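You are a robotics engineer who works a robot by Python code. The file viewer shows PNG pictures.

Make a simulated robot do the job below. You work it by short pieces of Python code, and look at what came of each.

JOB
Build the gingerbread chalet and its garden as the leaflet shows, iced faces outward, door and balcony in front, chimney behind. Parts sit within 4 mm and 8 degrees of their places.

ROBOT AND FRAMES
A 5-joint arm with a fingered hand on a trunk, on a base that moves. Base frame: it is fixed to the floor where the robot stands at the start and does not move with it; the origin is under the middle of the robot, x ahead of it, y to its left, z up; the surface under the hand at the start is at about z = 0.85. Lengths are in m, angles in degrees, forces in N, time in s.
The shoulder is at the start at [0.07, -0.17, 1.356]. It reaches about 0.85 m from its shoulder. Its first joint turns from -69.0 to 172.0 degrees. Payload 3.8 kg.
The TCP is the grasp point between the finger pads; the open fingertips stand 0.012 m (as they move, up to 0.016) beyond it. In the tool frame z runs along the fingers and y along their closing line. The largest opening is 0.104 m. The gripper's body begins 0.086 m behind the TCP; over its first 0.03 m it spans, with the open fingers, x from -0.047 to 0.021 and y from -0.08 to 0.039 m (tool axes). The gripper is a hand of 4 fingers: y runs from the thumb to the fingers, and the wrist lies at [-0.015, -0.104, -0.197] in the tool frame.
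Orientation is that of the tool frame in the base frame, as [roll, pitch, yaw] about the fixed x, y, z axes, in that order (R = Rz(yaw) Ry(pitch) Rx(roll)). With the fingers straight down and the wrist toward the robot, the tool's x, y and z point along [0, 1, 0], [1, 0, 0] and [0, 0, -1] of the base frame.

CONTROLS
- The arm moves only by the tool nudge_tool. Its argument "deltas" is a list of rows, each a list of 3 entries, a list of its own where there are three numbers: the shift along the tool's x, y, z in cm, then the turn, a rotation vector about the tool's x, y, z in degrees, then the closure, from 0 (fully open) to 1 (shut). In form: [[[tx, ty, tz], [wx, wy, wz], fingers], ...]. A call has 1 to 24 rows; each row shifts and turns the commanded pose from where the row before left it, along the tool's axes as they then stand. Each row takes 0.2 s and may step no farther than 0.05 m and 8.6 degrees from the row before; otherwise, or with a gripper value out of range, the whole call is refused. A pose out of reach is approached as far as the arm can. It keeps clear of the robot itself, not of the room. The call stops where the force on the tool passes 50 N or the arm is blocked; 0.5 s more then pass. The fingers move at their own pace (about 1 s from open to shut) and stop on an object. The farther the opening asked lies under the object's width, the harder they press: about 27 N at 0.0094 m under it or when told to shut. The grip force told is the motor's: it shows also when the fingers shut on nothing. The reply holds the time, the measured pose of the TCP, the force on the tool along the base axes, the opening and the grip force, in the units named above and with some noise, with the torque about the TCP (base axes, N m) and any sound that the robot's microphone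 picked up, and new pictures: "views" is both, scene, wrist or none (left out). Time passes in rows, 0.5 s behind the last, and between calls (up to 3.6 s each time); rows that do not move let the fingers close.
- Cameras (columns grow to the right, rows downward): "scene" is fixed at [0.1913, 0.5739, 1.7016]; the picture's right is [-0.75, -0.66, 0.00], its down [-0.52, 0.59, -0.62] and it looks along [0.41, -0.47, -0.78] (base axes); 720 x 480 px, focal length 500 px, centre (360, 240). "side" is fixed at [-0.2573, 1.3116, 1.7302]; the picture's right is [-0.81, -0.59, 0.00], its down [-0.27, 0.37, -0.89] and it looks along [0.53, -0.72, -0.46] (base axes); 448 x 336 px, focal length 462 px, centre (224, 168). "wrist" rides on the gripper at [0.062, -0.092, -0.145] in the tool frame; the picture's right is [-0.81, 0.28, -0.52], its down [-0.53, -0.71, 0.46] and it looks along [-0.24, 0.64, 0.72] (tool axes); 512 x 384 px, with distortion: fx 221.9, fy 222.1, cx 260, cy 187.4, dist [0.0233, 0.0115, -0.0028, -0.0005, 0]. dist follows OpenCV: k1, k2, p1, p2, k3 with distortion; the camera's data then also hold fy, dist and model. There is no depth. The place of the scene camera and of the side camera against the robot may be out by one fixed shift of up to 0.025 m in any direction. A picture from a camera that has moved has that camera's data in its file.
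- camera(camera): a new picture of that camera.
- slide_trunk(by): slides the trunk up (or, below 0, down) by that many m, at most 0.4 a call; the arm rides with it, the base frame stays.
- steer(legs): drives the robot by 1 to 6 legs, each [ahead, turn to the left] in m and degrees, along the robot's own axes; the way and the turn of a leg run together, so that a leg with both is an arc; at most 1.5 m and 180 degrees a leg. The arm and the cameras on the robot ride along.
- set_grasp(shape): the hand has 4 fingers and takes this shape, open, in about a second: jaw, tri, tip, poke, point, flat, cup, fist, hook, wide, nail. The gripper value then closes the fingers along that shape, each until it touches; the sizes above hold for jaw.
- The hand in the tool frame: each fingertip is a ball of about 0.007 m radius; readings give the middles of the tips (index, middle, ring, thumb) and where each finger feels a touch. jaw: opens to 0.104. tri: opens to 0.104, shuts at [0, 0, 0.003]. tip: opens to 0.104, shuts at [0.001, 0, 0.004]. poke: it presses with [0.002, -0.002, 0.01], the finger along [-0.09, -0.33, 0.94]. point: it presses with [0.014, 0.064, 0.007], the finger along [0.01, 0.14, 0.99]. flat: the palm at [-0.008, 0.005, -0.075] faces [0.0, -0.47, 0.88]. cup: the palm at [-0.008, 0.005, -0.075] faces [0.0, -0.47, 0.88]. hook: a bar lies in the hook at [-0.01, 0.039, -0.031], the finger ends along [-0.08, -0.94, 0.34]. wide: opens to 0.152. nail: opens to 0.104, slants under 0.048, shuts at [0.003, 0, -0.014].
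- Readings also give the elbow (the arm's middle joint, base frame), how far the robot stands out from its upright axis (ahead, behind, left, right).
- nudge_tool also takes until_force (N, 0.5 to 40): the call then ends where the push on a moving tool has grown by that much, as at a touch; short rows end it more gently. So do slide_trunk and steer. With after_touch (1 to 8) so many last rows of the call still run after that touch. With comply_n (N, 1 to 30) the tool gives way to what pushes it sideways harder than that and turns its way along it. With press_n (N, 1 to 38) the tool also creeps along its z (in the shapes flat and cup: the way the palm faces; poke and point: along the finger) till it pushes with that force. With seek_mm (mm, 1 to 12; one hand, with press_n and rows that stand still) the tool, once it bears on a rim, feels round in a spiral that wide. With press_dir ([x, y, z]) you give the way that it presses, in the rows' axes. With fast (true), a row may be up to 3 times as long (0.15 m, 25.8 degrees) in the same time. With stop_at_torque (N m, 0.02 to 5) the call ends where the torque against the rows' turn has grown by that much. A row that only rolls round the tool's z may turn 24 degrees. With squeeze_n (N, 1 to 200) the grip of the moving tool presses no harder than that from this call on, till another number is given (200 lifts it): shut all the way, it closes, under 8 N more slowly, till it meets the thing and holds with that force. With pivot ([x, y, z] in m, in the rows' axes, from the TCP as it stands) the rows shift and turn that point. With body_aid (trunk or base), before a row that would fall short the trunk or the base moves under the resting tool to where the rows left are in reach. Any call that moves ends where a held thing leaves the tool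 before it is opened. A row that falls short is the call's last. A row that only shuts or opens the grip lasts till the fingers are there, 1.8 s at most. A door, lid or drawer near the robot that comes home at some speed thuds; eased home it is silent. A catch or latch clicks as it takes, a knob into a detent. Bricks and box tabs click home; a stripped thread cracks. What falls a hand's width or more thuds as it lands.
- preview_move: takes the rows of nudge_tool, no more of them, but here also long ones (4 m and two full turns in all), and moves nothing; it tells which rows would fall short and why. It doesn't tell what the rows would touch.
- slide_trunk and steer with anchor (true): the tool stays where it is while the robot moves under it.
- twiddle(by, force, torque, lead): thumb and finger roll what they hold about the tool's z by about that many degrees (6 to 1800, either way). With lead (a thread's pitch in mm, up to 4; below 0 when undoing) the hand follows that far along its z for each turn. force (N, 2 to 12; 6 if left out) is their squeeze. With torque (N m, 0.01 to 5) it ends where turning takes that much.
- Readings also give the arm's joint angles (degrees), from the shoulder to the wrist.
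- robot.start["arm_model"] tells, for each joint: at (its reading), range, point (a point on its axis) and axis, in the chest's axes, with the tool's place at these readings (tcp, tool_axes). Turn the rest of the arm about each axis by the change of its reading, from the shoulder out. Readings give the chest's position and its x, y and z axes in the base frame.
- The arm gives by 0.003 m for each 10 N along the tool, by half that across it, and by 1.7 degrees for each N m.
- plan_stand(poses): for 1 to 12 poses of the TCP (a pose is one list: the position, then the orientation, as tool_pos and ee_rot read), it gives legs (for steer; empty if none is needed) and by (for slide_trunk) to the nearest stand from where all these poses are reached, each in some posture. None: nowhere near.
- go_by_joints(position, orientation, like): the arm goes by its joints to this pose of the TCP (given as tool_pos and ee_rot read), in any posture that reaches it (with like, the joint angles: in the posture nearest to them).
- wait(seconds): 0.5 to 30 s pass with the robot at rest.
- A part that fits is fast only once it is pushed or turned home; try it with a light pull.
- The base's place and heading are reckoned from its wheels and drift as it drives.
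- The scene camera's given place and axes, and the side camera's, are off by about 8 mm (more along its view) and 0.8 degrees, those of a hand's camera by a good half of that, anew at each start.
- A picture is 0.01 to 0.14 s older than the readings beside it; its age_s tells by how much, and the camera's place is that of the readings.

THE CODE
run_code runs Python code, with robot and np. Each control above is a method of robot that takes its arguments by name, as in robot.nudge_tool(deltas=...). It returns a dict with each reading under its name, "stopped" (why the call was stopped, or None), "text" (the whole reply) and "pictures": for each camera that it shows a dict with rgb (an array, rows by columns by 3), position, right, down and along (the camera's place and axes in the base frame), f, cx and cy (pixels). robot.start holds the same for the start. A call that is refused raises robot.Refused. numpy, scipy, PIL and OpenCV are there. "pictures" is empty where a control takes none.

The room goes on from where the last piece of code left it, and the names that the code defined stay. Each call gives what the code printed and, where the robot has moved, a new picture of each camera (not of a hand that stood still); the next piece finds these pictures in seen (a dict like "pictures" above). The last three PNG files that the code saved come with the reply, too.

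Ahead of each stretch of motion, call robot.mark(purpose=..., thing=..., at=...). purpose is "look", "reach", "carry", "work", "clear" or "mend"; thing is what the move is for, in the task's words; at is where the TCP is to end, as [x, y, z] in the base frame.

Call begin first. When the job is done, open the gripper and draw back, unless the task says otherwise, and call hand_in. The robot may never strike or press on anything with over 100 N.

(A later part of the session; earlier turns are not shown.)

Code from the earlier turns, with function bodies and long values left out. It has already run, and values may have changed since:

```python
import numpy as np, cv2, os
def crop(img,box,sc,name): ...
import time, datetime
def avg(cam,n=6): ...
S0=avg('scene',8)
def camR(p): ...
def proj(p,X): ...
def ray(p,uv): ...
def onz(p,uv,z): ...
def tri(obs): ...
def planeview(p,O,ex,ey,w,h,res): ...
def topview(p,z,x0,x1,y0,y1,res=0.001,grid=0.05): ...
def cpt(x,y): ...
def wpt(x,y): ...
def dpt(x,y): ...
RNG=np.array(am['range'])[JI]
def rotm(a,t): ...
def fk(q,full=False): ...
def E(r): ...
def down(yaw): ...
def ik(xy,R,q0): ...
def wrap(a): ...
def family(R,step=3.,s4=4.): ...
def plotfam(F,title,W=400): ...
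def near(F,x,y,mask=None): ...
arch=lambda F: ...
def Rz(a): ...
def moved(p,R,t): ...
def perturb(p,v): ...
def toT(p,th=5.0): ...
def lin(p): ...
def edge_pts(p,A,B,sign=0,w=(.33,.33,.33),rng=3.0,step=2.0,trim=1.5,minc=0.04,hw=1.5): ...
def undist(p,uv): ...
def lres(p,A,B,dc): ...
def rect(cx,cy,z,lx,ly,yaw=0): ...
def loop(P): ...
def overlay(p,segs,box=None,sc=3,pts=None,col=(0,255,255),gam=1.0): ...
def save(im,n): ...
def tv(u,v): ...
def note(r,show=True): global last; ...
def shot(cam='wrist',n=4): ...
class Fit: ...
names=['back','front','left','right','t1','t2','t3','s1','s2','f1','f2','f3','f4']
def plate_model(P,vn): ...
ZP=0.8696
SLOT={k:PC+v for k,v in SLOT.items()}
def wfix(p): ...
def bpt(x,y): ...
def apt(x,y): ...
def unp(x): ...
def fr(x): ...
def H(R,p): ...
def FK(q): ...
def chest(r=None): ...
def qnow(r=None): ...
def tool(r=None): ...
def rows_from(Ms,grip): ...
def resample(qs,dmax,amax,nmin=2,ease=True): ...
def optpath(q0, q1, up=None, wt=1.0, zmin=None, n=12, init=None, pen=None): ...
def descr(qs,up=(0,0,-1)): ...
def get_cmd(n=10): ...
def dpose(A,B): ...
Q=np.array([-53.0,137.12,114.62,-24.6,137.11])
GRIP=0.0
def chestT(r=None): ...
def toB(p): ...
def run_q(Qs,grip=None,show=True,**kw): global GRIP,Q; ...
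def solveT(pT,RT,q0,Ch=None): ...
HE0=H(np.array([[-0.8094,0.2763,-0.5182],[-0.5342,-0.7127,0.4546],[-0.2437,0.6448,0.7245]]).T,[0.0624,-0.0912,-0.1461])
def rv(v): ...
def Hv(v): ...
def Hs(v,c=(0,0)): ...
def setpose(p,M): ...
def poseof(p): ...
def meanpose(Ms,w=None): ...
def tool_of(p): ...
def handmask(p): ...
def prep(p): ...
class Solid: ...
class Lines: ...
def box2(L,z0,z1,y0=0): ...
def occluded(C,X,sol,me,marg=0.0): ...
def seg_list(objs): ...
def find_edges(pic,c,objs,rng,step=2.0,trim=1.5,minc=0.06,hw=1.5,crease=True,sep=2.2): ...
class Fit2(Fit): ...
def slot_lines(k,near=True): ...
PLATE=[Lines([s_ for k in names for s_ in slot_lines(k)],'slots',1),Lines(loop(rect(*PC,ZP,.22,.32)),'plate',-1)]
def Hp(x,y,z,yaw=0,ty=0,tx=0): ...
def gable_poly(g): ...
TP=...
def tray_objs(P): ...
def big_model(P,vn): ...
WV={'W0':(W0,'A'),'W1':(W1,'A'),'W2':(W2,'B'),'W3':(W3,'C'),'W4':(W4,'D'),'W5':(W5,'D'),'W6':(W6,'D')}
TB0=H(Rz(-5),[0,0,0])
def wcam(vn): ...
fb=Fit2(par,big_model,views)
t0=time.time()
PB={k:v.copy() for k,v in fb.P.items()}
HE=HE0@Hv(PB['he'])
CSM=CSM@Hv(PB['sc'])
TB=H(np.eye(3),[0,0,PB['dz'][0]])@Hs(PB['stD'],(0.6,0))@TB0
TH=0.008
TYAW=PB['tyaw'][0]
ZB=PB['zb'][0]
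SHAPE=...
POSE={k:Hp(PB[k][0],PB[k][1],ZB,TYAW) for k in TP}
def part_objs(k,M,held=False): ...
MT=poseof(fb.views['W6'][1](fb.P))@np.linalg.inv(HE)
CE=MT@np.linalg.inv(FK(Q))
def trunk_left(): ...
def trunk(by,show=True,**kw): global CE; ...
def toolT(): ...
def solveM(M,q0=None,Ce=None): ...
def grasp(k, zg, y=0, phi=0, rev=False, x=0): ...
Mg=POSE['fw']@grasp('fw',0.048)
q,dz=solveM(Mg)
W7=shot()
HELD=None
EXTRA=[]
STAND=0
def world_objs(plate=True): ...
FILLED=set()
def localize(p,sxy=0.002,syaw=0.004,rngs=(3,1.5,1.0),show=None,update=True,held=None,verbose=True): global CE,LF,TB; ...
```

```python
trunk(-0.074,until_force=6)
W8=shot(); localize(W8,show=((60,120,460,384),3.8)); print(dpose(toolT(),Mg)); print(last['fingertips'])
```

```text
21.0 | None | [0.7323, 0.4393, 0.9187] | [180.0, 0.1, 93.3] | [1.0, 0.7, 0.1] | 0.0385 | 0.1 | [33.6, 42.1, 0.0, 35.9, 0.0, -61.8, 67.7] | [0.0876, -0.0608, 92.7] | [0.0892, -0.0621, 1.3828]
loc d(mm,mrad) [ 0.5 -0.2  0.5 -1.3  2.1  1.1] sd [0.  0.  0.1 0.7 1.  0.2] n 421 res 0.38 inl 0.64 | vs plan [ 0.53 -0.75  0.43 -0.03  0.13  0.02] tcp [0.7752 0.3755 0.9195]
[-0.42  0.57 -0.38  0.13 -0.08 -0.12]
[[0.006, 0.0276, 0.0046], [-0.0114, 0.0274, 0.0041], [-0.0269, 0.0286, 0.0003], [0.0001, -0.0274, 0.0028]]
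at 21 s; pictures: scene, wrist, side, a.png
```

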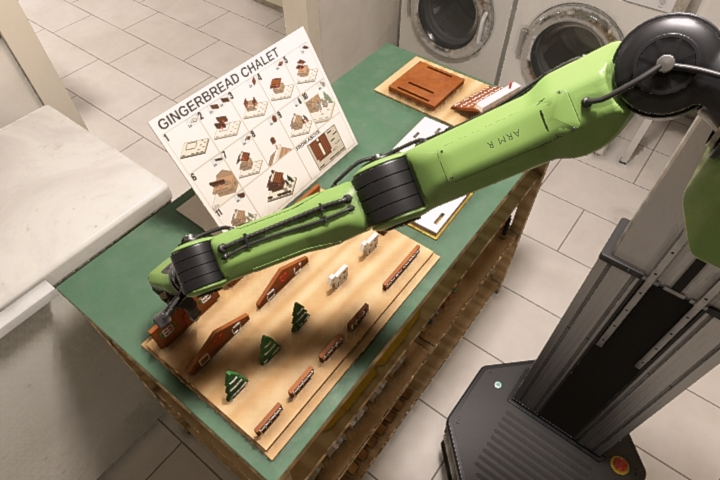

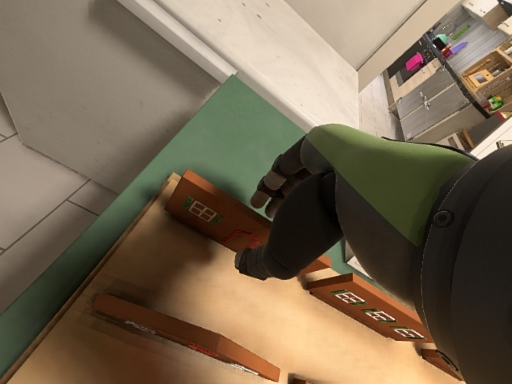

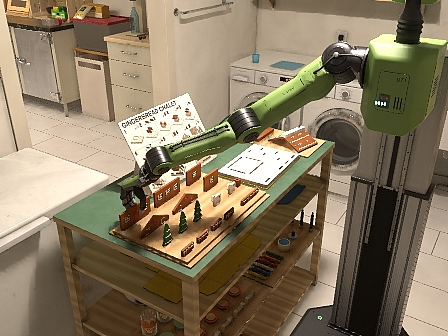

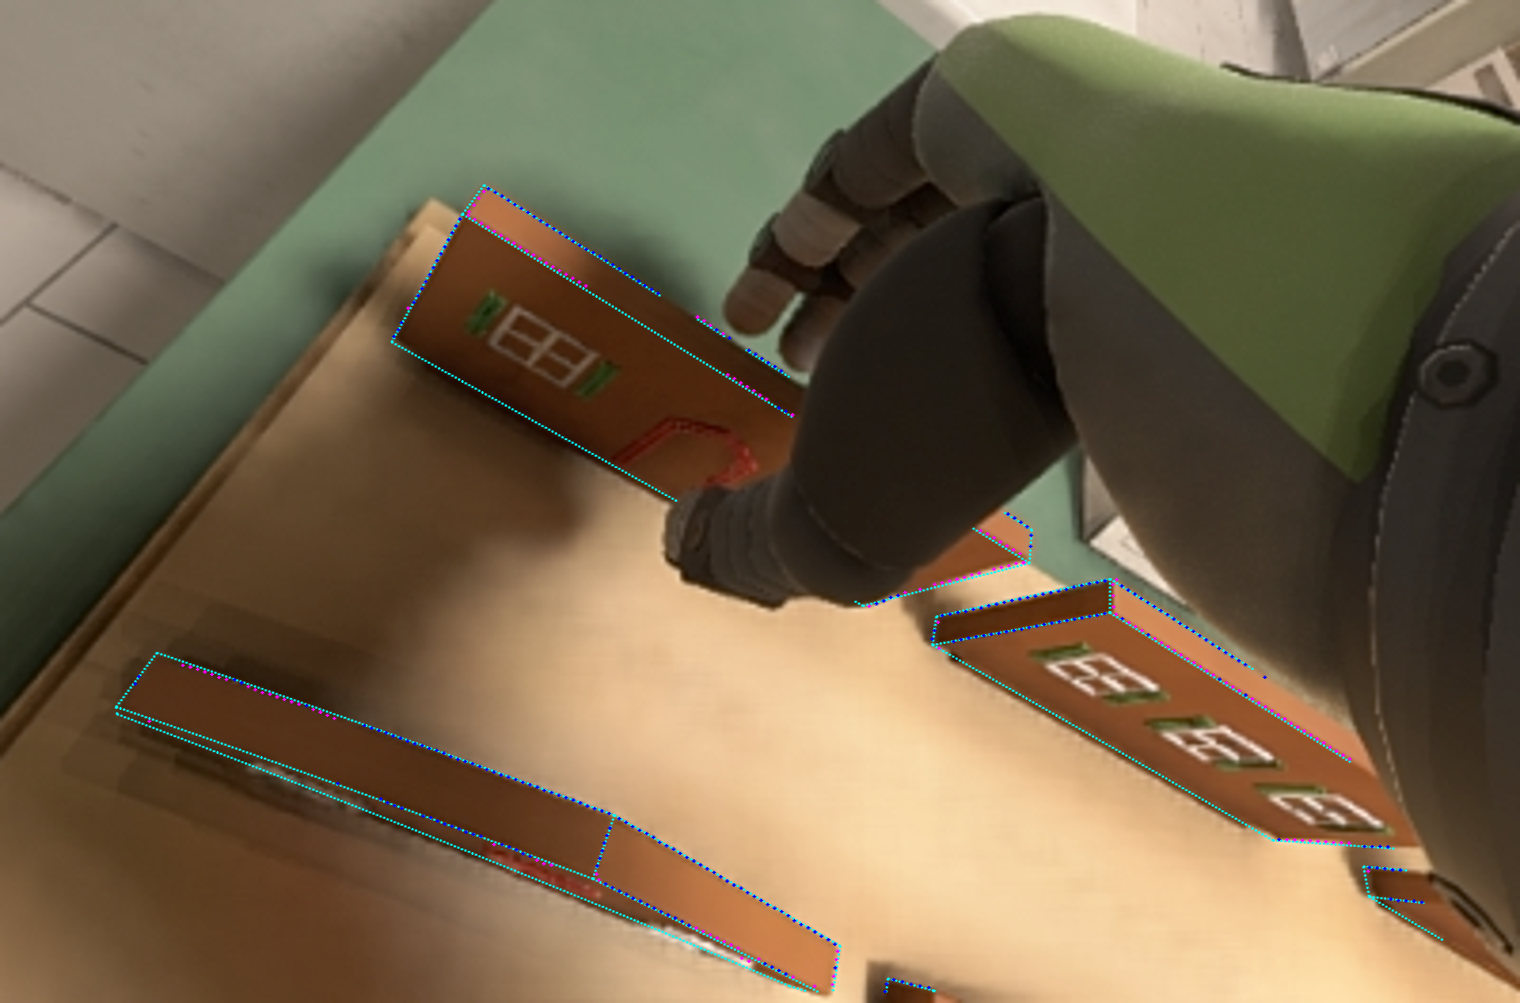

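```python
WV.update({'W7':(W7,'D'),'W8':(W8,'D')})
par={k:(fb.P[k] if k not in('he','dz') and k[0]!='n' else fb.P0[k],fb.S[k]) for k in fb.P}; par['sc']=(np.zeros(6),.01)
for k in TP: par[k]=(np.r_[fb.P[k][:2],0,0],[.005,.005,.004,.01])
par.update({'n'+vn:(np.zeros(6),[5e-4]*3+[8e-4]*3) for vn in WV})
views={vn:(WV[vn][0],wcam(vn),0.2) for vn in WV}; views['S']=(S0,lambda P:setpose(S0,CSM@Hv(P['sc'])),0.4)
fb2=Fit2(par,big_model,views)
for k in fb.P:
    if k!='sc': fb2.P[k]=fb.P[k].copy()
fb2.run((2,1.2,1.0)); fb2.report([k for k in fb2.P if k[0]!='n']); print({k:(fb2.P[k]*1000).round(1) for k in fb2.P if k[0]=='n'})
save(fb2.show('W8',(60,120,460,384),3.8),'a.png')
```

```text
fw [ 0.775   0.3768 -0.0003  0.0022] +- [0.0004 0.0005 0.0015 0.0022]
bw [ 0.7701  0.2116 -0.0006 -0.0039] +- [0.0003 0.0003 0.0015 0.0015]
sw1 [ 0.7651  0.0516 -0.0003 -0.0032] +- [0.0002 0.0002 0.0017 0.0018]
sw2 [ 0.6852  0.0541 -0.     -0.0027] +- [0.0002 0.0002 0.002  0.0034]
g1 [0.6954 0.3791 0.0002 0.0001] +- [0.0003 0.0005 0.0015 0.0019]
g2 [ 0.6903  0.2141 -0.0007 -0.0052] +- [0.0003 0.0003 0.0016 0.003 ]
fe1 [ 0.5317  0.4298 -0.0005  0.0015] +- [0.0004 0.0005 0.0022 0.0049]
fe2 [0.5293 0.3515 0.0017 0.0112] +- [0.0004 0.0004 0.0024 0.0058]
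fe3 [0.5272 0.2737 0.0001 0.0009] +- [0.0004 0.0004 0.0036 0.0099]
fe4 [ 0.5247  0.1959 -0.0002  0.0009] +- [0.0004 0.0004 0.0036 0.0099]
rail [ 0.5196  0.0547  0.0007 -0.0028] +- [0.0003 0.0003 0.0031 0.0091]
t [0.0078] +- [0.]
zb [0.8697] +- [0.0003]
tyaw [-0.0296] +- [0.0015]
wl [0.1395 0.0894 0.0616] +- [0.0002 0.0002 0.0002]
gb [0.1396 0.0158 0.0502] +- [0.0002 0.0002 0.0002]
fe [0.056  0.0223 0.1206 0.0233] +- [0.0001 0.0003 0.0006 0.0007]
he [ 0.0005  0.0027 -0.0013  0.0053  0.0056  0.    ] +- [0.0013 0.0012 0.0012 0.0018 0.0016 0.0023]
dz [0.0004] +- [0.0019]
sc [ 0.0001  0.0024 -0.0009  0.0019 -0.0004  0.0011] +- [0.0013 0.0016 0.001  0.0015 0.0012 0.001 ]
stA [ 0.0052 -0.0002 -0.0064] +- [0.0018 0.0012 0.0033]
stB [ 0.0059  0.0009 -0.0032] +- [0.0012 0.0007 0.0034]
stC [ 0.0077  0.0011 -0.0025] +- [0.0008 0.0008 0.0034]
stD [ 0.0067  0.002  -0.0019] +- [0.0009 0.0006 0.0034]
{'W0': (775, 0.1), 'W1': (773, 0.1), 'W2': (872, 0.14), 'W3': (373, 0.13), 'W4': (183, 0.17), 'W5': (503, 0.14), 'W6': (479, 0.17), 'W7': (495, 0.15), 'W8': (425, 0.15), 'S': (1151, 0.23)}
{'nW0': array([-0.3,  0.5,  0. , -0.1,  0.3,  0. ]), 'nW1': array([ 0.3, -0.5,  0.2,  0.3,  0.8, -0. ]), 'nW2': array([-0. , -0. , -0.6, -0.3, -0.3,  0. ]), 'nW3': array([ 0. ,  0. ,  0.5, -0.3,  0.1,  0. ]), 'nW4': array([-0. ,  0. , -0.3,  0.2, -0.2,  0.7]), 'nW5': array([-0. , -0. ,  0. ,  0.3, -0. , -1.1]), 'nW6': array([ 0.1,  0.1, -0.1,  0.1, -0.4,  1. ]), 'nW7': array([ 0.1, -0.4,  0.5,  0. ,  0.2, -0.3]), 'nW8': array([-0.1,  0.3, -0.3, -0.1, -0.5, -0.4])}
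at 21 s; pictures: a.png
```

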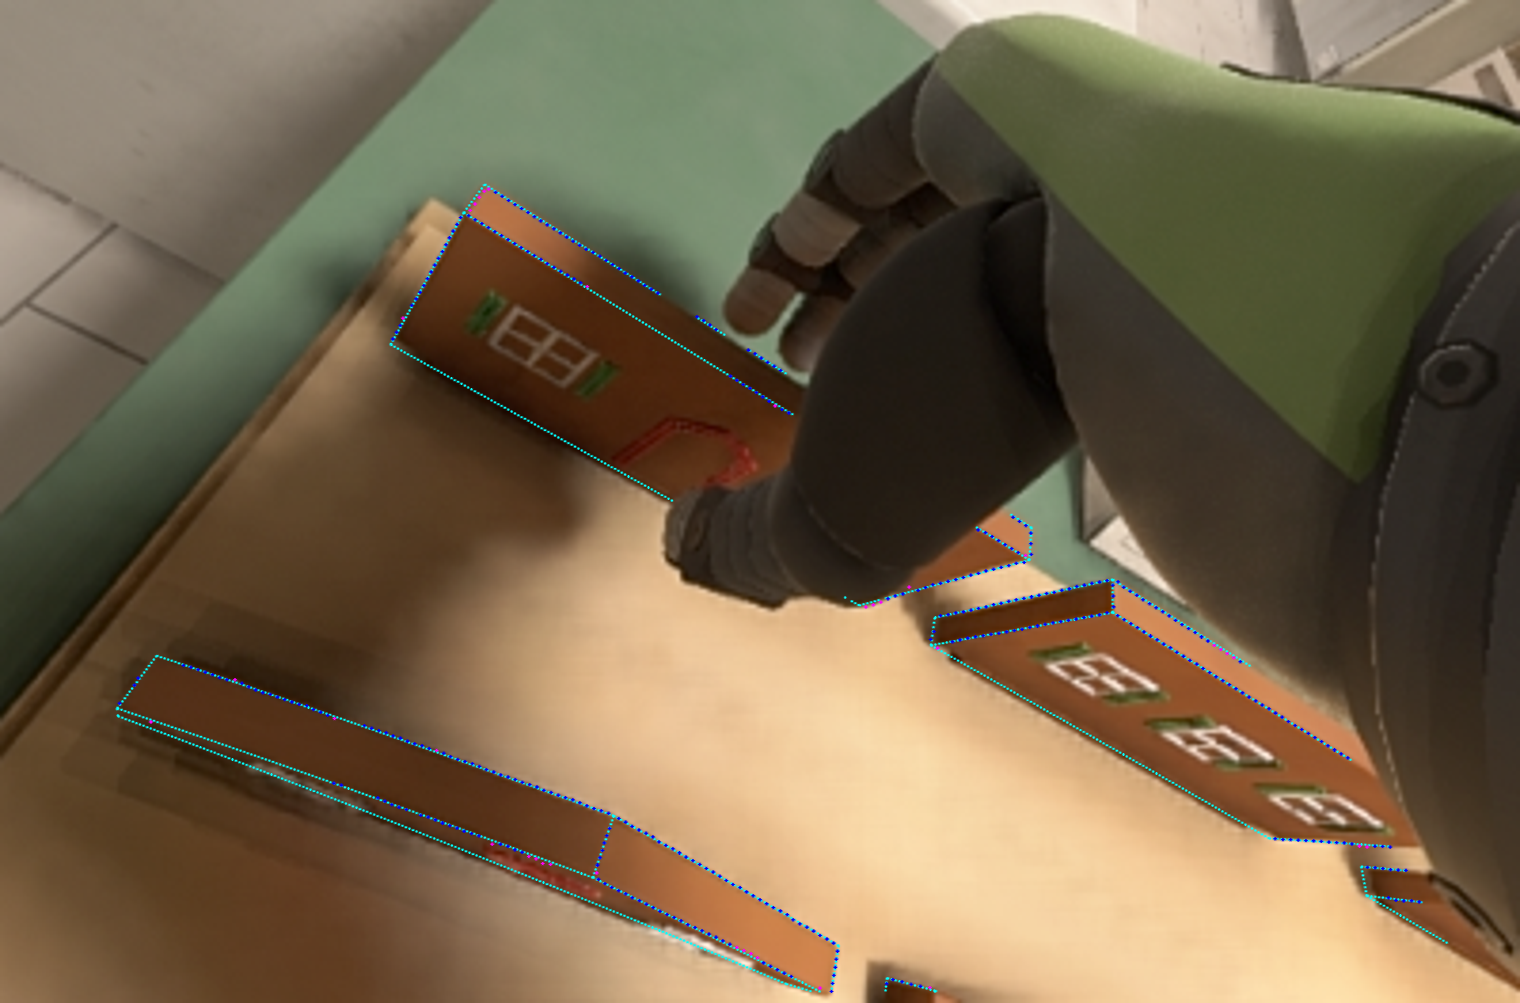

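```python
PB={k:v.copy() for k,v in fb2.P.items()}; HE=HE0@Hv(PB['he']); CSM=CSM@Hv(PB['sc'])
TB=H(np.eye(3),[0,0,PB['dz'][0]])@Hs(PB['stD'],(0.6,0))@TB0
TH=0.0078; TYAW=PB['tyaw'][0]; ZB=0.8696
SHAPE.update({'fw':[box2(.1396,0,.0617)],'bw':[box2(.1396,0,.0617)],'sw1':[box2(.0895,0,.0617)],'sw2':[box2(.0895,0,.0617)],'g1':[gable_poly([.1396,.0159,.0503])],'g2':[gable_poly([.1396,.0159,.0503])],'rail':[box2(.1204,0,.023)]})
for k in('fe1','fe2','fe3','fe4'): SHAPE[k]=[box2(.056,0,.0225)]
POSE={k:Hp(PB[k][0],PB[k][1],ZB,TYAW) for k in TP}
localize(W8); print(np.linalg.inv(toolT())@POSE['fw'])
def grip(c,n=1,**kw):
    global GRIP
    r=note(robot.nudge_tool(deltas=[[[0,0,0],[0,0,0],float(c)]]*n,**kw)); GRIP=c; return r
r=grip(1.0,squeeze_n=15); print(r['text'])
W9=shot(); crop(W9['rgb'],(120,130,400,330),5,'a.png')
```

```text
loc d(mm,mrad) [ 0.2 -0.   0.3 -2.1  0.4  0.8] sd [0.  0.  0.1 0.6 0.9 0.2] n 431 res 0.19 inl 0.90 | vs plan [ 0.01  0.33 -0.56 -0.04 -0.1  -0.13] tcp [0.7752 0.3758 0.9189]
[[ 0.0001  1.     -0.003   0.0011]
 [ 1.     -0.0001  0.0005 -0.0002]
 [ 0.0005 -0.003  -1.      0.0493]
 [ 0.      0.      0.      1.    ]]
23.1 | None | [0.7321, 0.4394, 0.9186] | [180.0, 0.1, 93.6] | [0.9, 0.5, 0.6] | 0.0018 | 15.0 | [33.6, 42.1, 0.0, 36.0, 0.0, -61.8, 67.5] | [0.0876, -0.0608, 92.7] | [0.0891, -0.0622, 1.3828]
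clock: 23.1
tool_pos: [0.7321, 0.4394, 0.9186]
ee_rot: [180.0, 0.1, 93.6]
ft_force: [0.9, 0.5, 0.6]
mean force: [0.11, -0.18, 0.19]
moment: [-0.02, -0.06, 0.11]
finger_gap: 0.0018
grip_force: 15.0
shape: jaw
fingertips: [[0.0051, 0.0063, 0.0046], [-0.011, 0.0065, 0.0041], [-0.028, 0.0045, 0.001], [0.0002, -0.0109, 0.0036]]
touch: [[0.0052, 0.0009, 0.0046], [-0.0117, 0.0, 0.0045], [-0.0278, 0.0002, 0.001], [-0.0001, -0.0062, 0.0018]]
joint angles: [33.6, 42.1, 0.0, 36.0, 0.0, -61.8, 67.5]
elbow: [0.4724, 0.1906, 1.1884]
joints allow a turn about the tool's z of: [0.0, 0.0]
trunk travel left (down, up): [-0.834, 0.106]
robot x, y, heading: [0.0876, -0.0608, 92.7]
stands out: [0.548, 0.272, 0.309, 0.715]
chest position: [0.0891, -0.0622, 1.3828]
chest axes: [[-0.0492, 0.9988, -0.0001], [-0.9988, -0.0492, 0.0003], [0.0003, 0.0001, 1.0]]
at 23 s; pictures: scene, wrist, side, a.png
```

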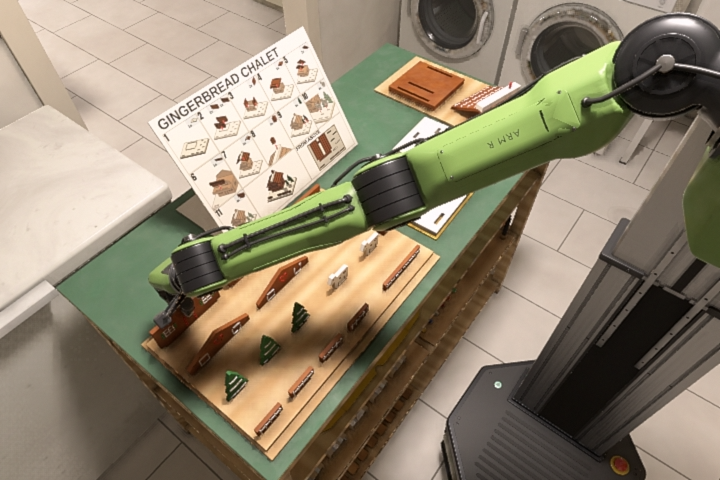

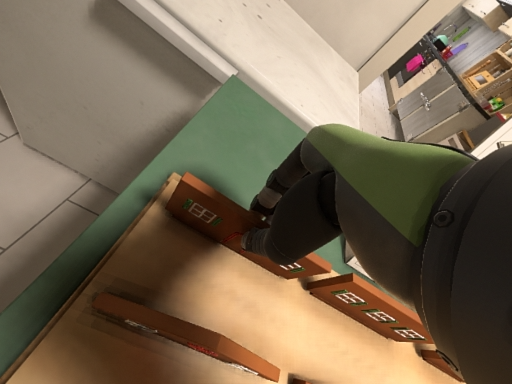

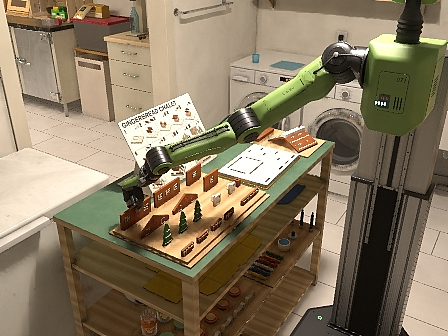

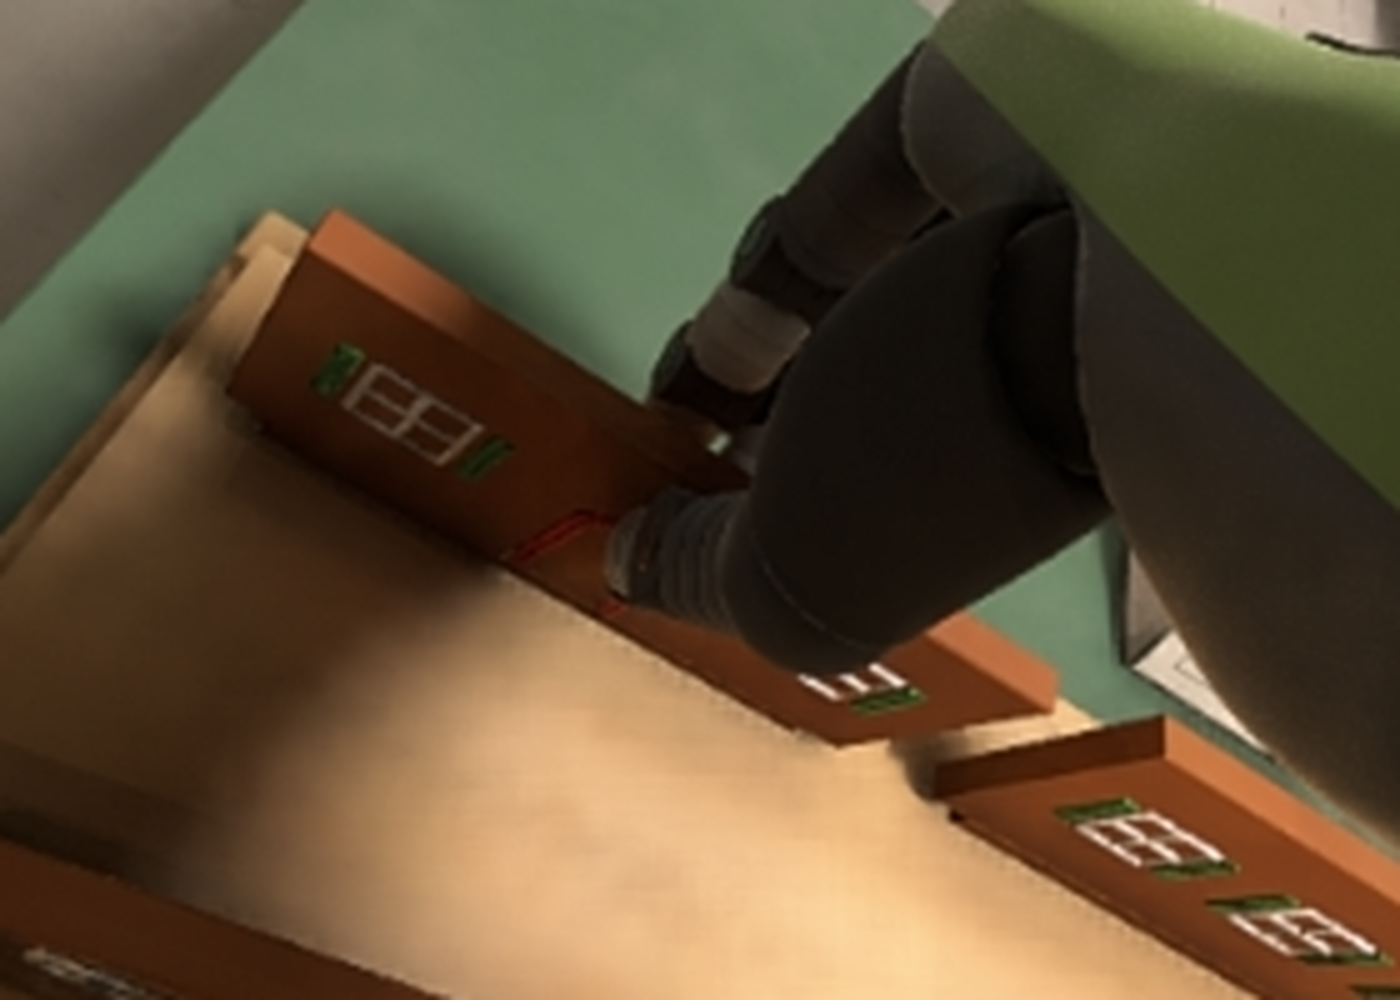

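```python
robot.mark(purpose='carry',thing='front wall',at=toB([*SLOT['front'],0.919]))
G=np.linalg.inv(toolT())@POSE['fw']; HELD='fw'
r=trunk(0.10,until_force=10); print(r['fingertips'],r.get('touch'),r['moment'])
W10=shot(); crop(W10['rgb'],(120,130,400,330),5.5,'a.png')
```

```text
29.8 | None | [0.7325, 0.4389, 1.0179] | [179.7, 0.3, 93.6] | [-0.5, -0.3, 0.0] | 0.0019 | 14.9 | [33.2, 42.2, 0.0, 37.0, 0.0, -62.7, 67.6] | [0.0876, -0.0608, 92.7] | [0.0892, -0.0629, 1.4807]
[[0.0066, 0.0054, 0.0039], [-0.011, 0.0059, 0.0035], [-0.0278, 0.005, -0.0002], [0.0002, -0.0109, 0.0036]] [[0.0069, 0.0013, 0.0034], [-0.0114, 0.0004, 0.0042], [-0.0279, -0.0008, -0.0005], [-0.0005, -0.0073, 0.0034]] [0.02, 0.01, 0.0]
at 30 s; pictures: scene, wrist, side, a.png
```

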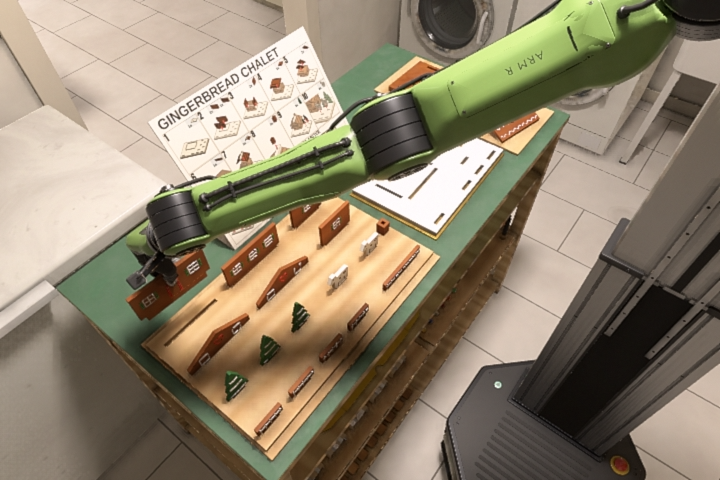

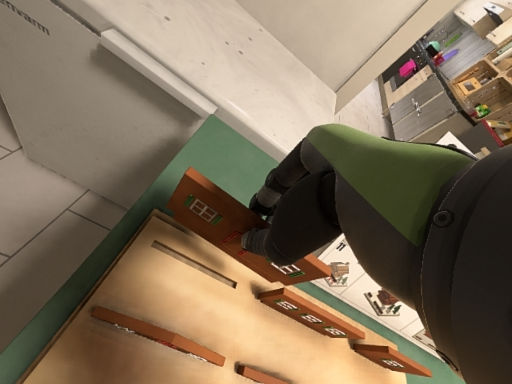

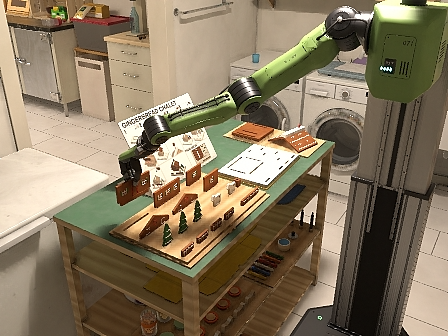

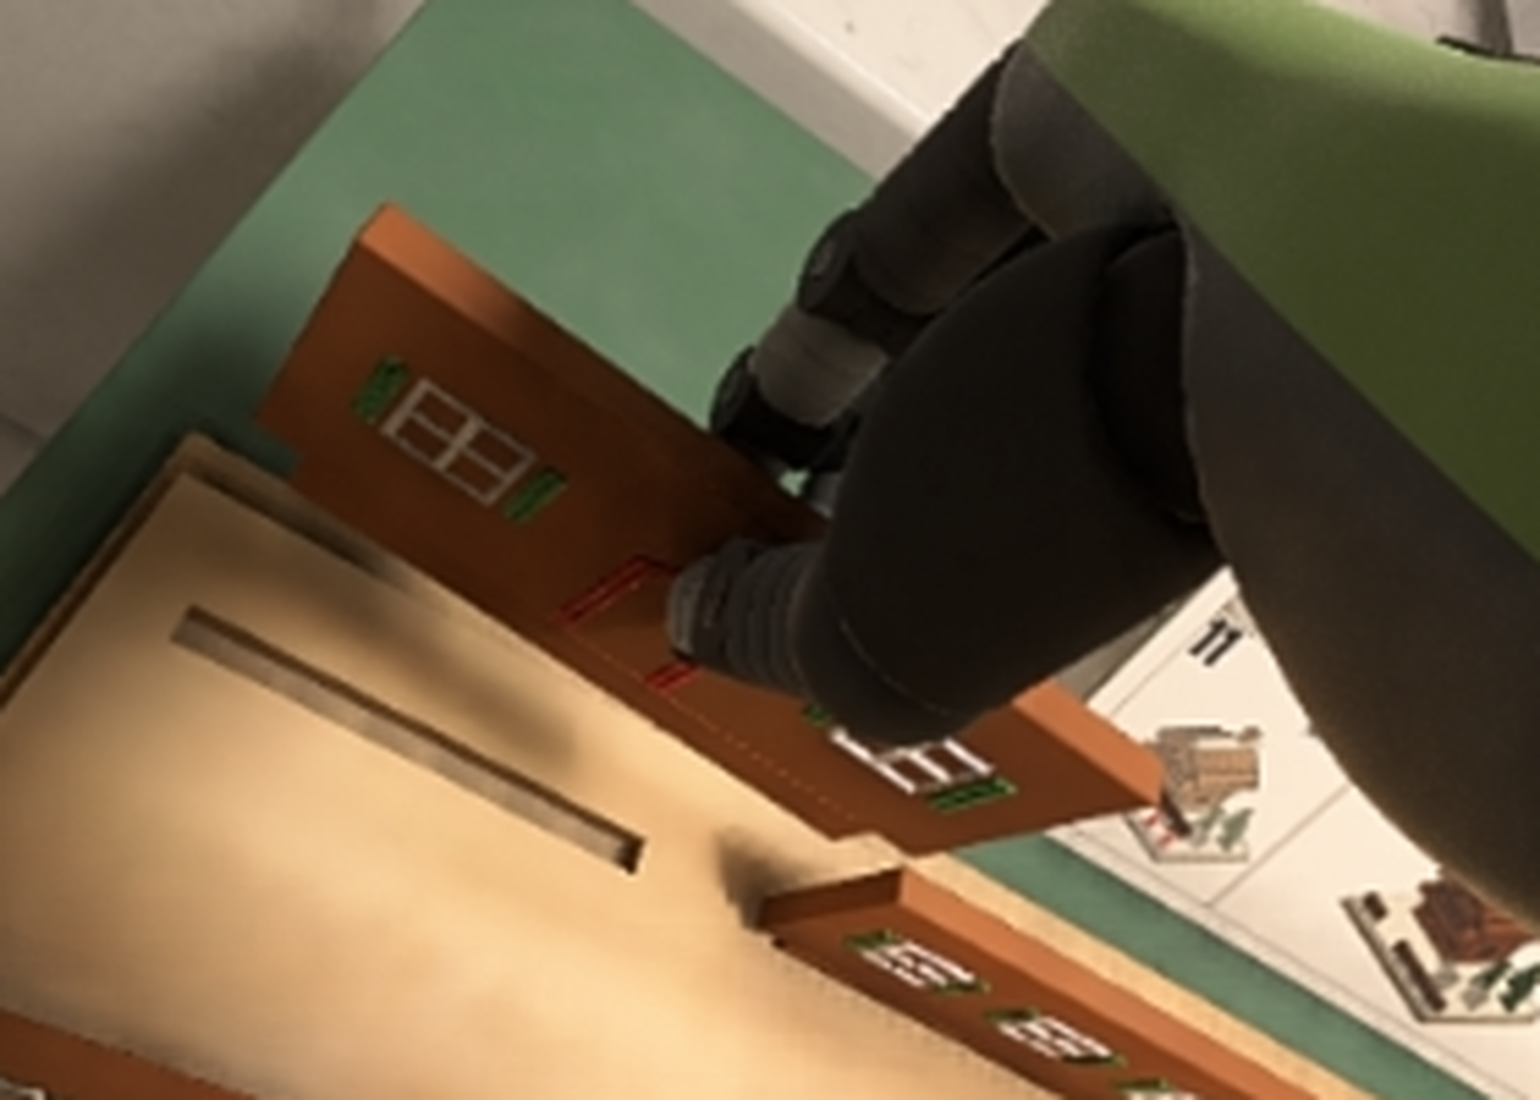

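```python
TABL={'fw':.120,'bw':.120,'sw1':.070,'sw2':.070}
def held_objs(k,M,tab=None):
    o=[Solid(poly,-TH/2,TH/2,M,name=k) for poly in SHAPE[k]]
    tl,td,tt=tab if tab is not None else TAB[k]
    t=Solid(box2(tl,-td,0),-tt/2,tt/2,M,skip=(2,6,10,11),name='tab'); o[0].skip=(0,o[0].n)
    L=SHAPE[k][0][1][0]; sh=[(M@np.array([x,y,0,1]))[:3] for x in(-TH/2,) for y in(-L,-tl/2,tl/2,L)]
    return o+[t,Lines([(sh[0],sh[1]),(sh[2],sh[3])])]
def fit_held(p,k,G0,sig=(.002,.002,.002,.04,.04,.04),rngs=(7,4,2,1.2,1.0),freetab=None,show=((120,130,400,330),5.5),c0=(0,0,0.045),minc=0.04):
    global HF
    cam=setpose(p,HE); Cc=H(np.eye(3),c0); Ci=np.linalg.inv(Cc)
    par={'g':(np.zeros(6),sig)}
    if freetab is not None: par['tab']=(freetab,[.003,.004,.001])
    GM=lambda P:G0@Cc@Hv(P['g'])@Ci
    HF=Fit2(par,lambda P,vn:held_objs(k,GM(P),P.get('tab')),{'W':(p,lambda P:cam,0.2)})
    for g in rngs: HF.run((g,),crease=g<2.5,step=1.5,minc=minc,sep=2.2 if g<3 else 0)
    r=HF.vres(HF.P,'W'); print('held d(mm,mrad)',(HF.P['g']*1000).round(1),'sd',(HF.sd['g']*1000).round(1),'n',len(r),'res %.2f'%(np.median(np.abs(r))*1.48),'inl %.2f'%np.mean(np.abs(r)<.4),HF.P.get('tab',''))
    if show: save(HF.show('W',*show),'b.png')
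    return GM(HF.P)
G1=fit_held(W10,'fw',G,freetab=[.12,.01,.0078]); print(G1,HF.sd['tab'])
localize(W10,held=G1,show=True)
```

```text
held d(mm,mrad) [ 2.6 -0.1 -1.3 -4.8 50.  -1.8] sd [0.2 0.1 0.3 3.6 5.3 2.9] n 147 res 0.28 inl 0.69 [0.1201 0.0174 0.0083]
[[-0.0016  1.      0.0017  0.0007]
 [ 0.9987  0.0015  0.0505  0.0001]
 [ 0.0505  0.0018 -0.9987  0.0506]
 [ 0.      0.      0.      1.    ]] [0.003  0.0013 0.001 ]
loc d(mm,mrad) [-0.2  0.2 -0.2 -0.4  1.5 -1. ] sd [0.1 0.1 0.2 0.8 1.1 0.2] n 372 res 0.16 inl 0.89 | vs plan [-0.19 -0.01 -0.59 -0.17 -0.12  0.1 ] tcp [0.775  0.3758 1.0184]
at 30 s; pictures: b.png, a.png
```

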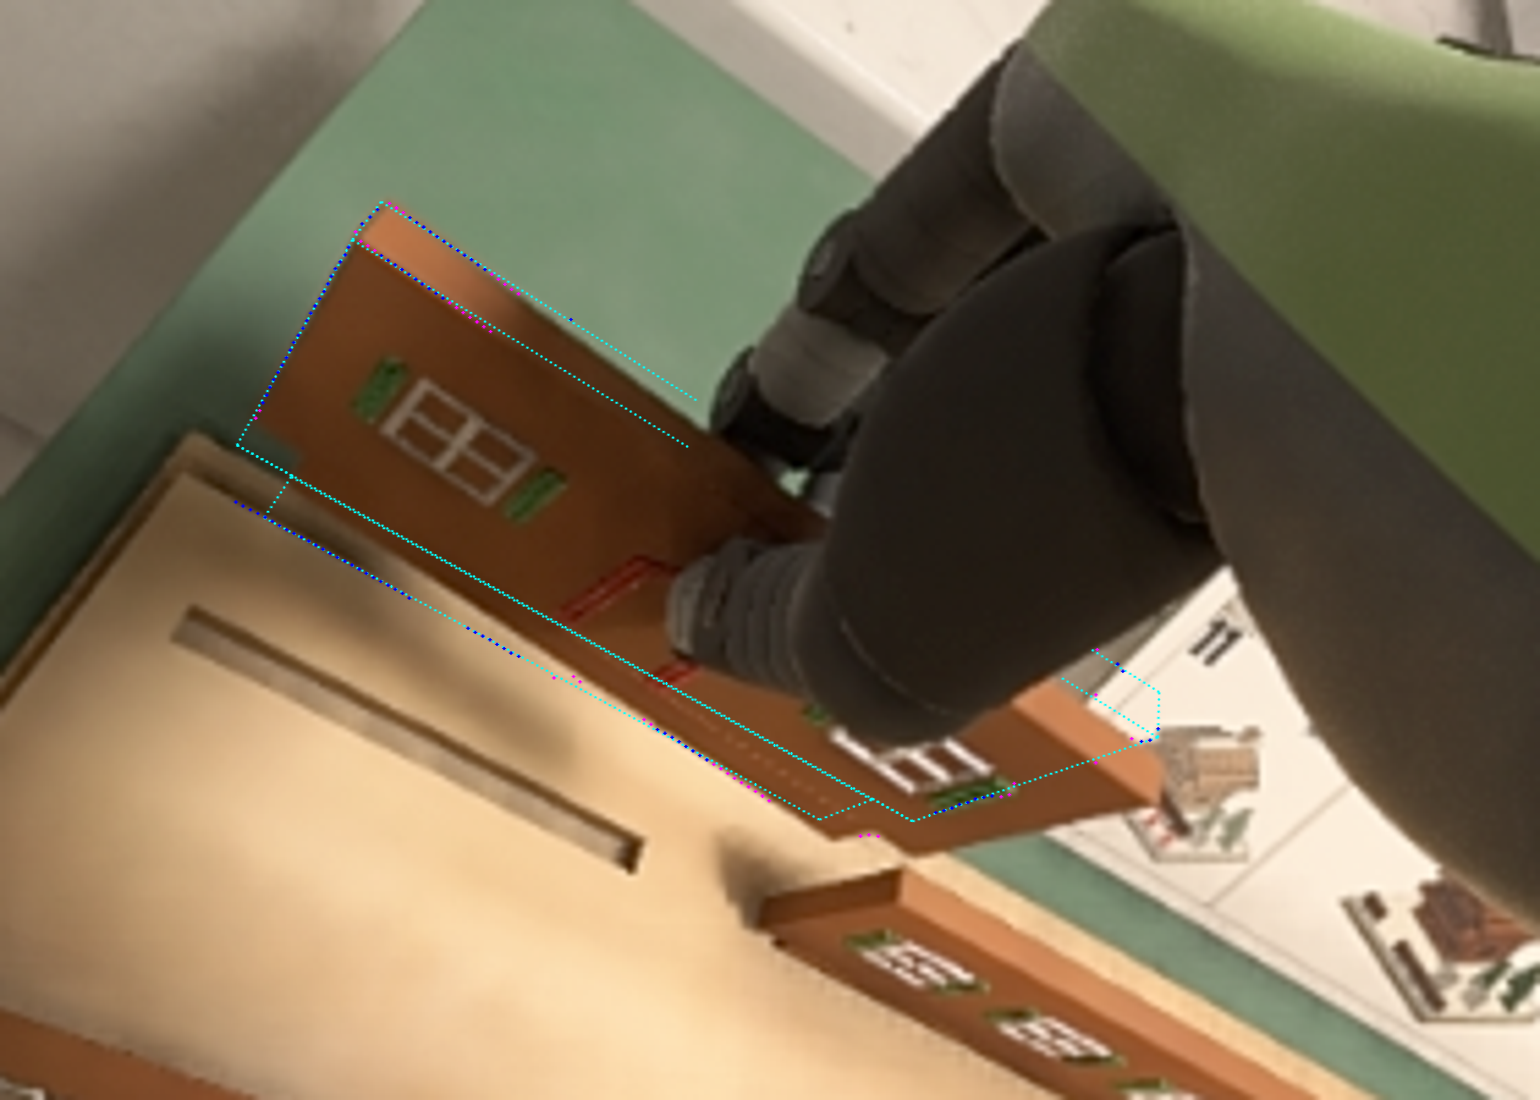

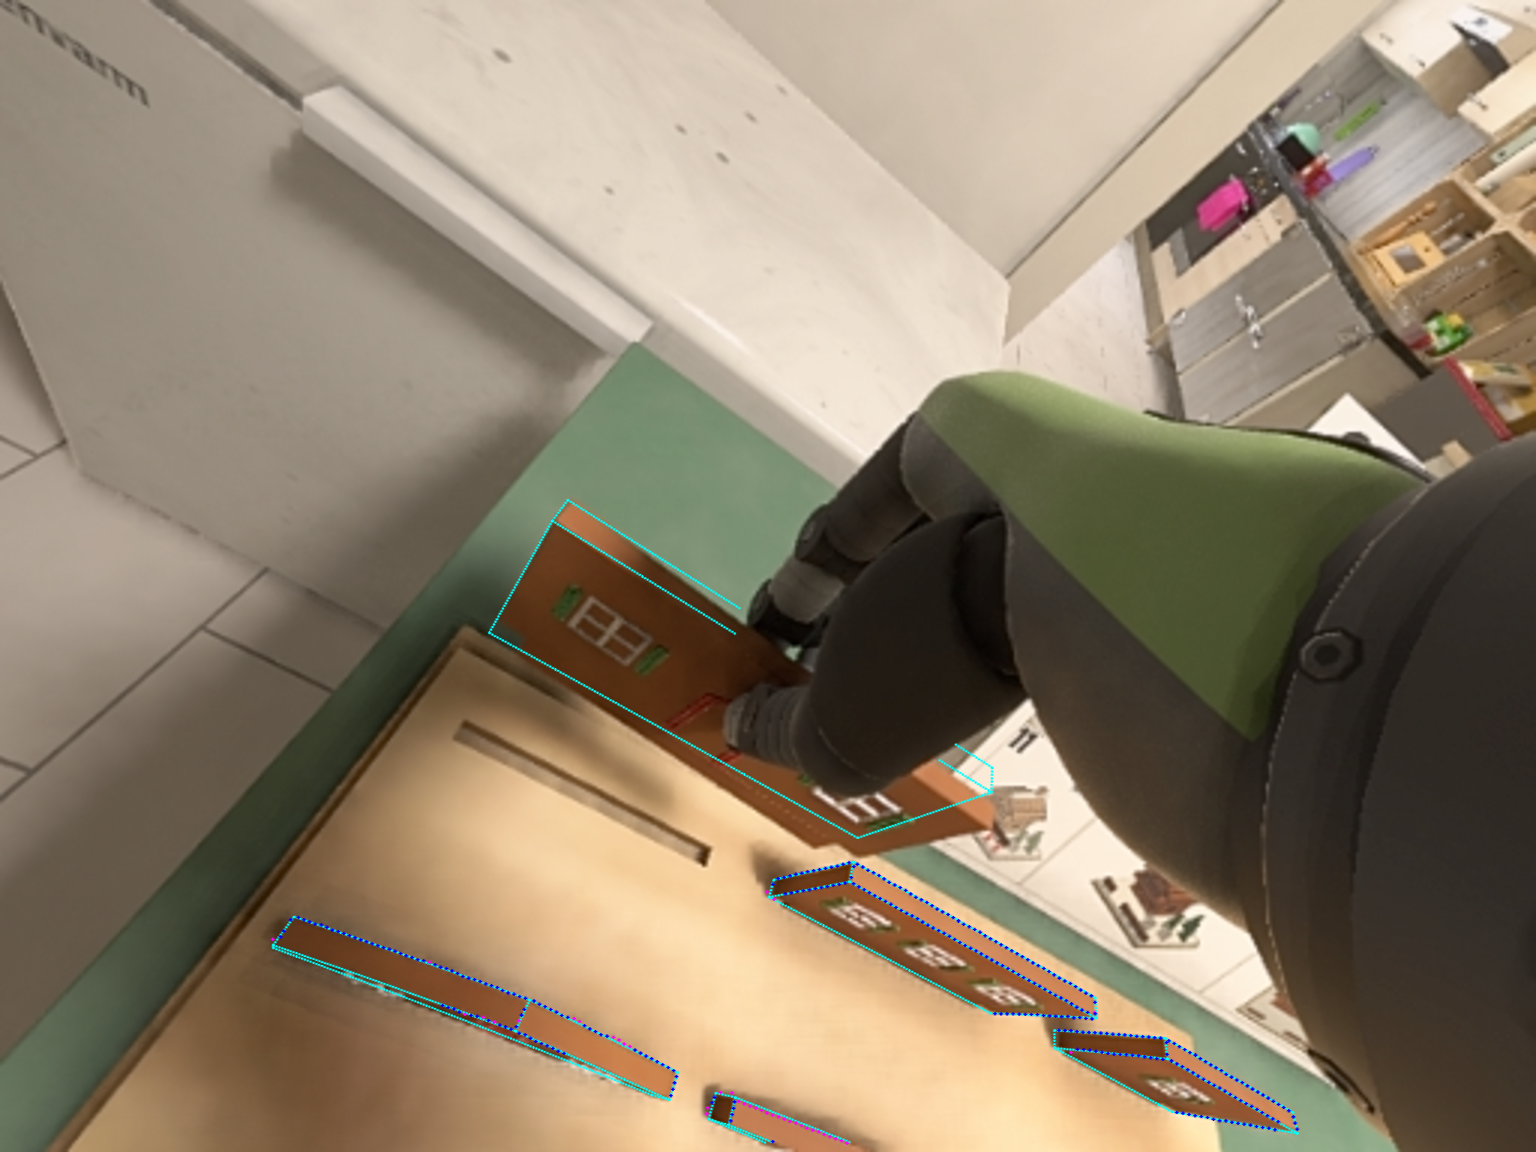

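```python
def fit_held(p,k,G0,sig=(.003,.002,.0015,.05,.06,.08),starts=None,freetab=None,show=((120,130,400,330),5.5),c0=(0,0,0.045),minc=0.04,objs=None,name='b.png'):
    global HF
    cam=setpose(p,HE); Cc=H(np.eye(3),c0); Ci=np.linalg.inv(Cc)
    par={'g':(np.zeros(6),sig)}
    if freetab is not None: par['tab']=(freetab,[.003,.004,.001])
    GM=lambda P:G0@Cc@Hv(P['g'])@Ci
    mod=(lambda P,vn:held_objs(k,GM(P),P.get('tab'))) if objs is None else (lambda P,vn:objs(GM(P),P))
    if starts is None: starts=[(dx,0,0,0,ty,yw) for dx in(0,) for ty in(-.05,0,.05) for yw in(-.08,-.04,0,.04,.08)]
    best=None
    for st in starts:
        F_=Fit2(par,mod,{'W':(p,lambda P:cam,0.2)}); F_.P['g']=np.array(st,float)
        for g in (4,2.5,1.5,1.0): F_.run((g,),crease=g<2,step=1.5,minc=minc,sep=2.2 if g<3 else 0)
        r=F_.vres(F_.P,'W'); sc=np.sum(np.exp(-(r/.35)**2))
        if best is None or sc>best[0]: best=(sc,F_)
    HF=best[1]; HF.run((1.0,),step=1.0,minc=minc,trim=1.2); r=HF.vres(HF.P,'W')
    print('held d(mm,mrad)',(HF.P['g']*1000).round(1),'sd',(HF.sd['g']*1000).round(1),'n',len(r),'res %.2f'%(np.median(np.abs(r))*1.48),'inl %.2f'%np.mean(np.abs(r)<.4),HF.P.get('tab',''))
    if show: save(HF.show('W',*show),name)
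    return GM(HF.P)
G1=fit_held(W10,'fw',G,freetab=[.12,.009,.0078]); print(G1,HF.sd['tab'])
```

```text
held d(mm,mrad) [ -2.3  -0.1   0.2  -3.8  -4.9 -79.4] sd [0.1 0.  0.1 2.5 3.6 1.8] n 393 res 0.16 inl 0.92 [0.1202 0.0105 0.0079]
[[-0.0792  0.9969  0.0009  0.0008]
 [ 0.9969  0.0792 -0.0042 -0.0024]
 [-0.0043  0.0006 -1.      0.0491]
 [ 0.      0.      0.      1.    ]] [0.0003 0.0007 0.0005]
at 30 s; pictures: b.png
```

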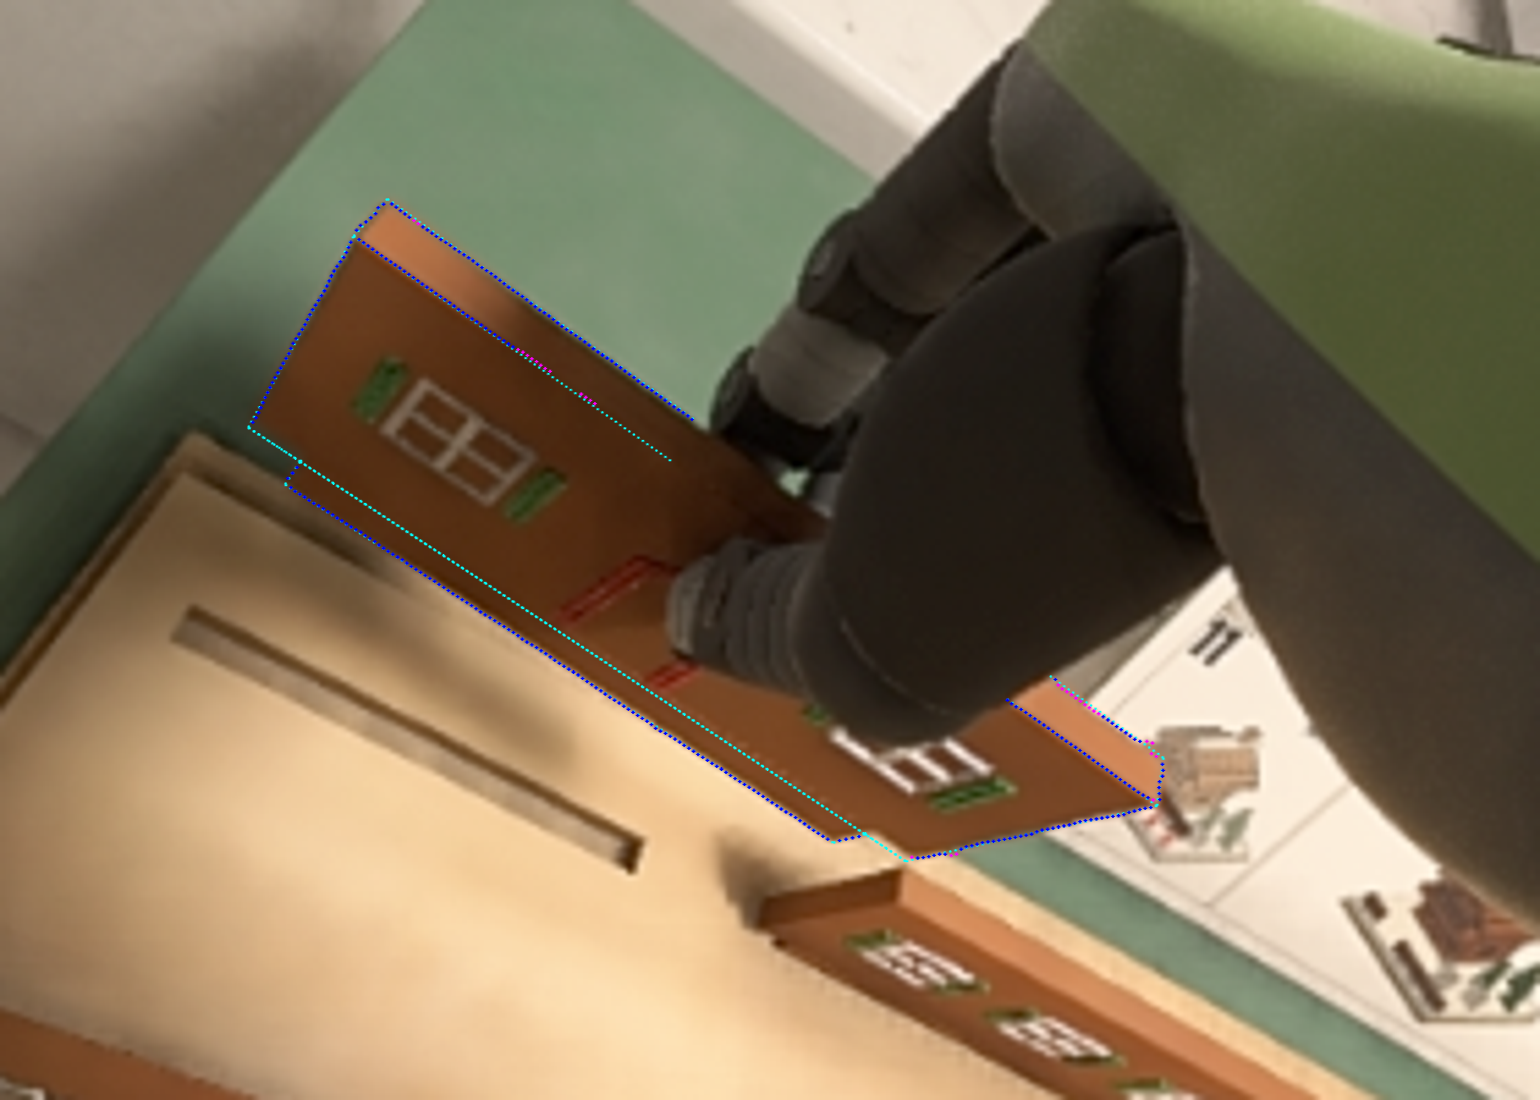

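```python
G=G1; TAB={'fw':(.120,.010,.0078),'bw':(.120,.010,.0078),'sw1':(.070,.010,.0078),'sw2':(.070,.010,.0078)}
def Tx(d): return H(np.eye(3),[d,0,0])
def Tz(d): return H(np.eye(3),[0,0,d])
QA=np.array([22,39,70,-85,76.])
def plan_drive(M,zrel,q0=QA,lo=0.30,hi=0.52,verbose=True):
    L=np.linalg.inv(CE)@M; best=None; q=q0
    for x in np.arange(lo,hi,0.004):
        qq,e,z=ik(np.array([x,L[1,3]]),L[:3,:3],q)
        if e<0.02:
            q=qq; marg=np.minimum(qq-RNG[:,0],RNG[:,1]-qq).min()
            c=abs(z-zrel)+max(0,8-marg)*0.02
            if best is None or c<best[0]: best=(c,L[0,3]-x,qq,z,x)
    if verbose: print('drive %.3f q'%best[1],best[2].round(0),'zrel %.3f xrel %.3f yrel %.3f'%(best[3],best[4],L[1,3]))
    return best[1],best[2]
def drive(d,turn=0,legs=None):
    global CE,STAND
    c0=chest(); r=note(robot.steer(legs=legs or [[float(d),float(turn)]])); STAND+=1
    D=np.linalg.inv(c0)@chest(); D=H(rotm([0,0,1],np.arctan2(D[1,0],D[0,0])),[D[0,3],D[1,3],0]); CE=CE@D
    if r['stopped']: print(r['text'])
    return r
TGT={'fw':Hp(*SLOT['front'],ZP,0)}
Mp=TGT['fw']@np.linalg.inv(G); d,qp=plan_drive(Mp,-0.45)
drive(d); W=shot(); localize(W,sxy=0.005,syaw=0.01,rngs=(5,3,1.5,1),held=G,show=True)
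G=fit_held(W,'fw',G,starts=[np.zeros(6)])
```

```text
drive -0.572 q [ 16.  37.  77. -86.  75.] zrel -0.447 xrel 0.480 yrel -0.530
33.2 | None | [0.7698, -0.1491, 1.0177] | [179.7, 0.3, 92.6] | [0.8, 0.2, 0.1] | 0.0019 | 15.0 | [33.2, 42.2, 0.0, 37.2, 0.0, -62.8, 67.6] | [0.1167, -0.6426, 92.0] | [0.1197, -0.6401, 1.479]
loc d(mm,mrad) [ -1.8   4.5  -1.3   0.7  -0.2 -50.6] sd [0.2 0.2 0.3 1.4 1.5 0.7] n 68 res 0.71 inl 0.47 | vs plan [-1.67  3.39 -4.64  0.01 -0.14 -2.95] tcp [ 0.7585 -0.2088  1.016 ]
held d(mm,mrad) [  0.1   0.7   0.1 -47.1   5.7 -22.4] sd [0.1 0.1 0.1 2.2 1.5 1.6] n 400 res 0.15 inl 0.83
at 33 s; pictures: scene, wrist, side, a.png, b.png
```

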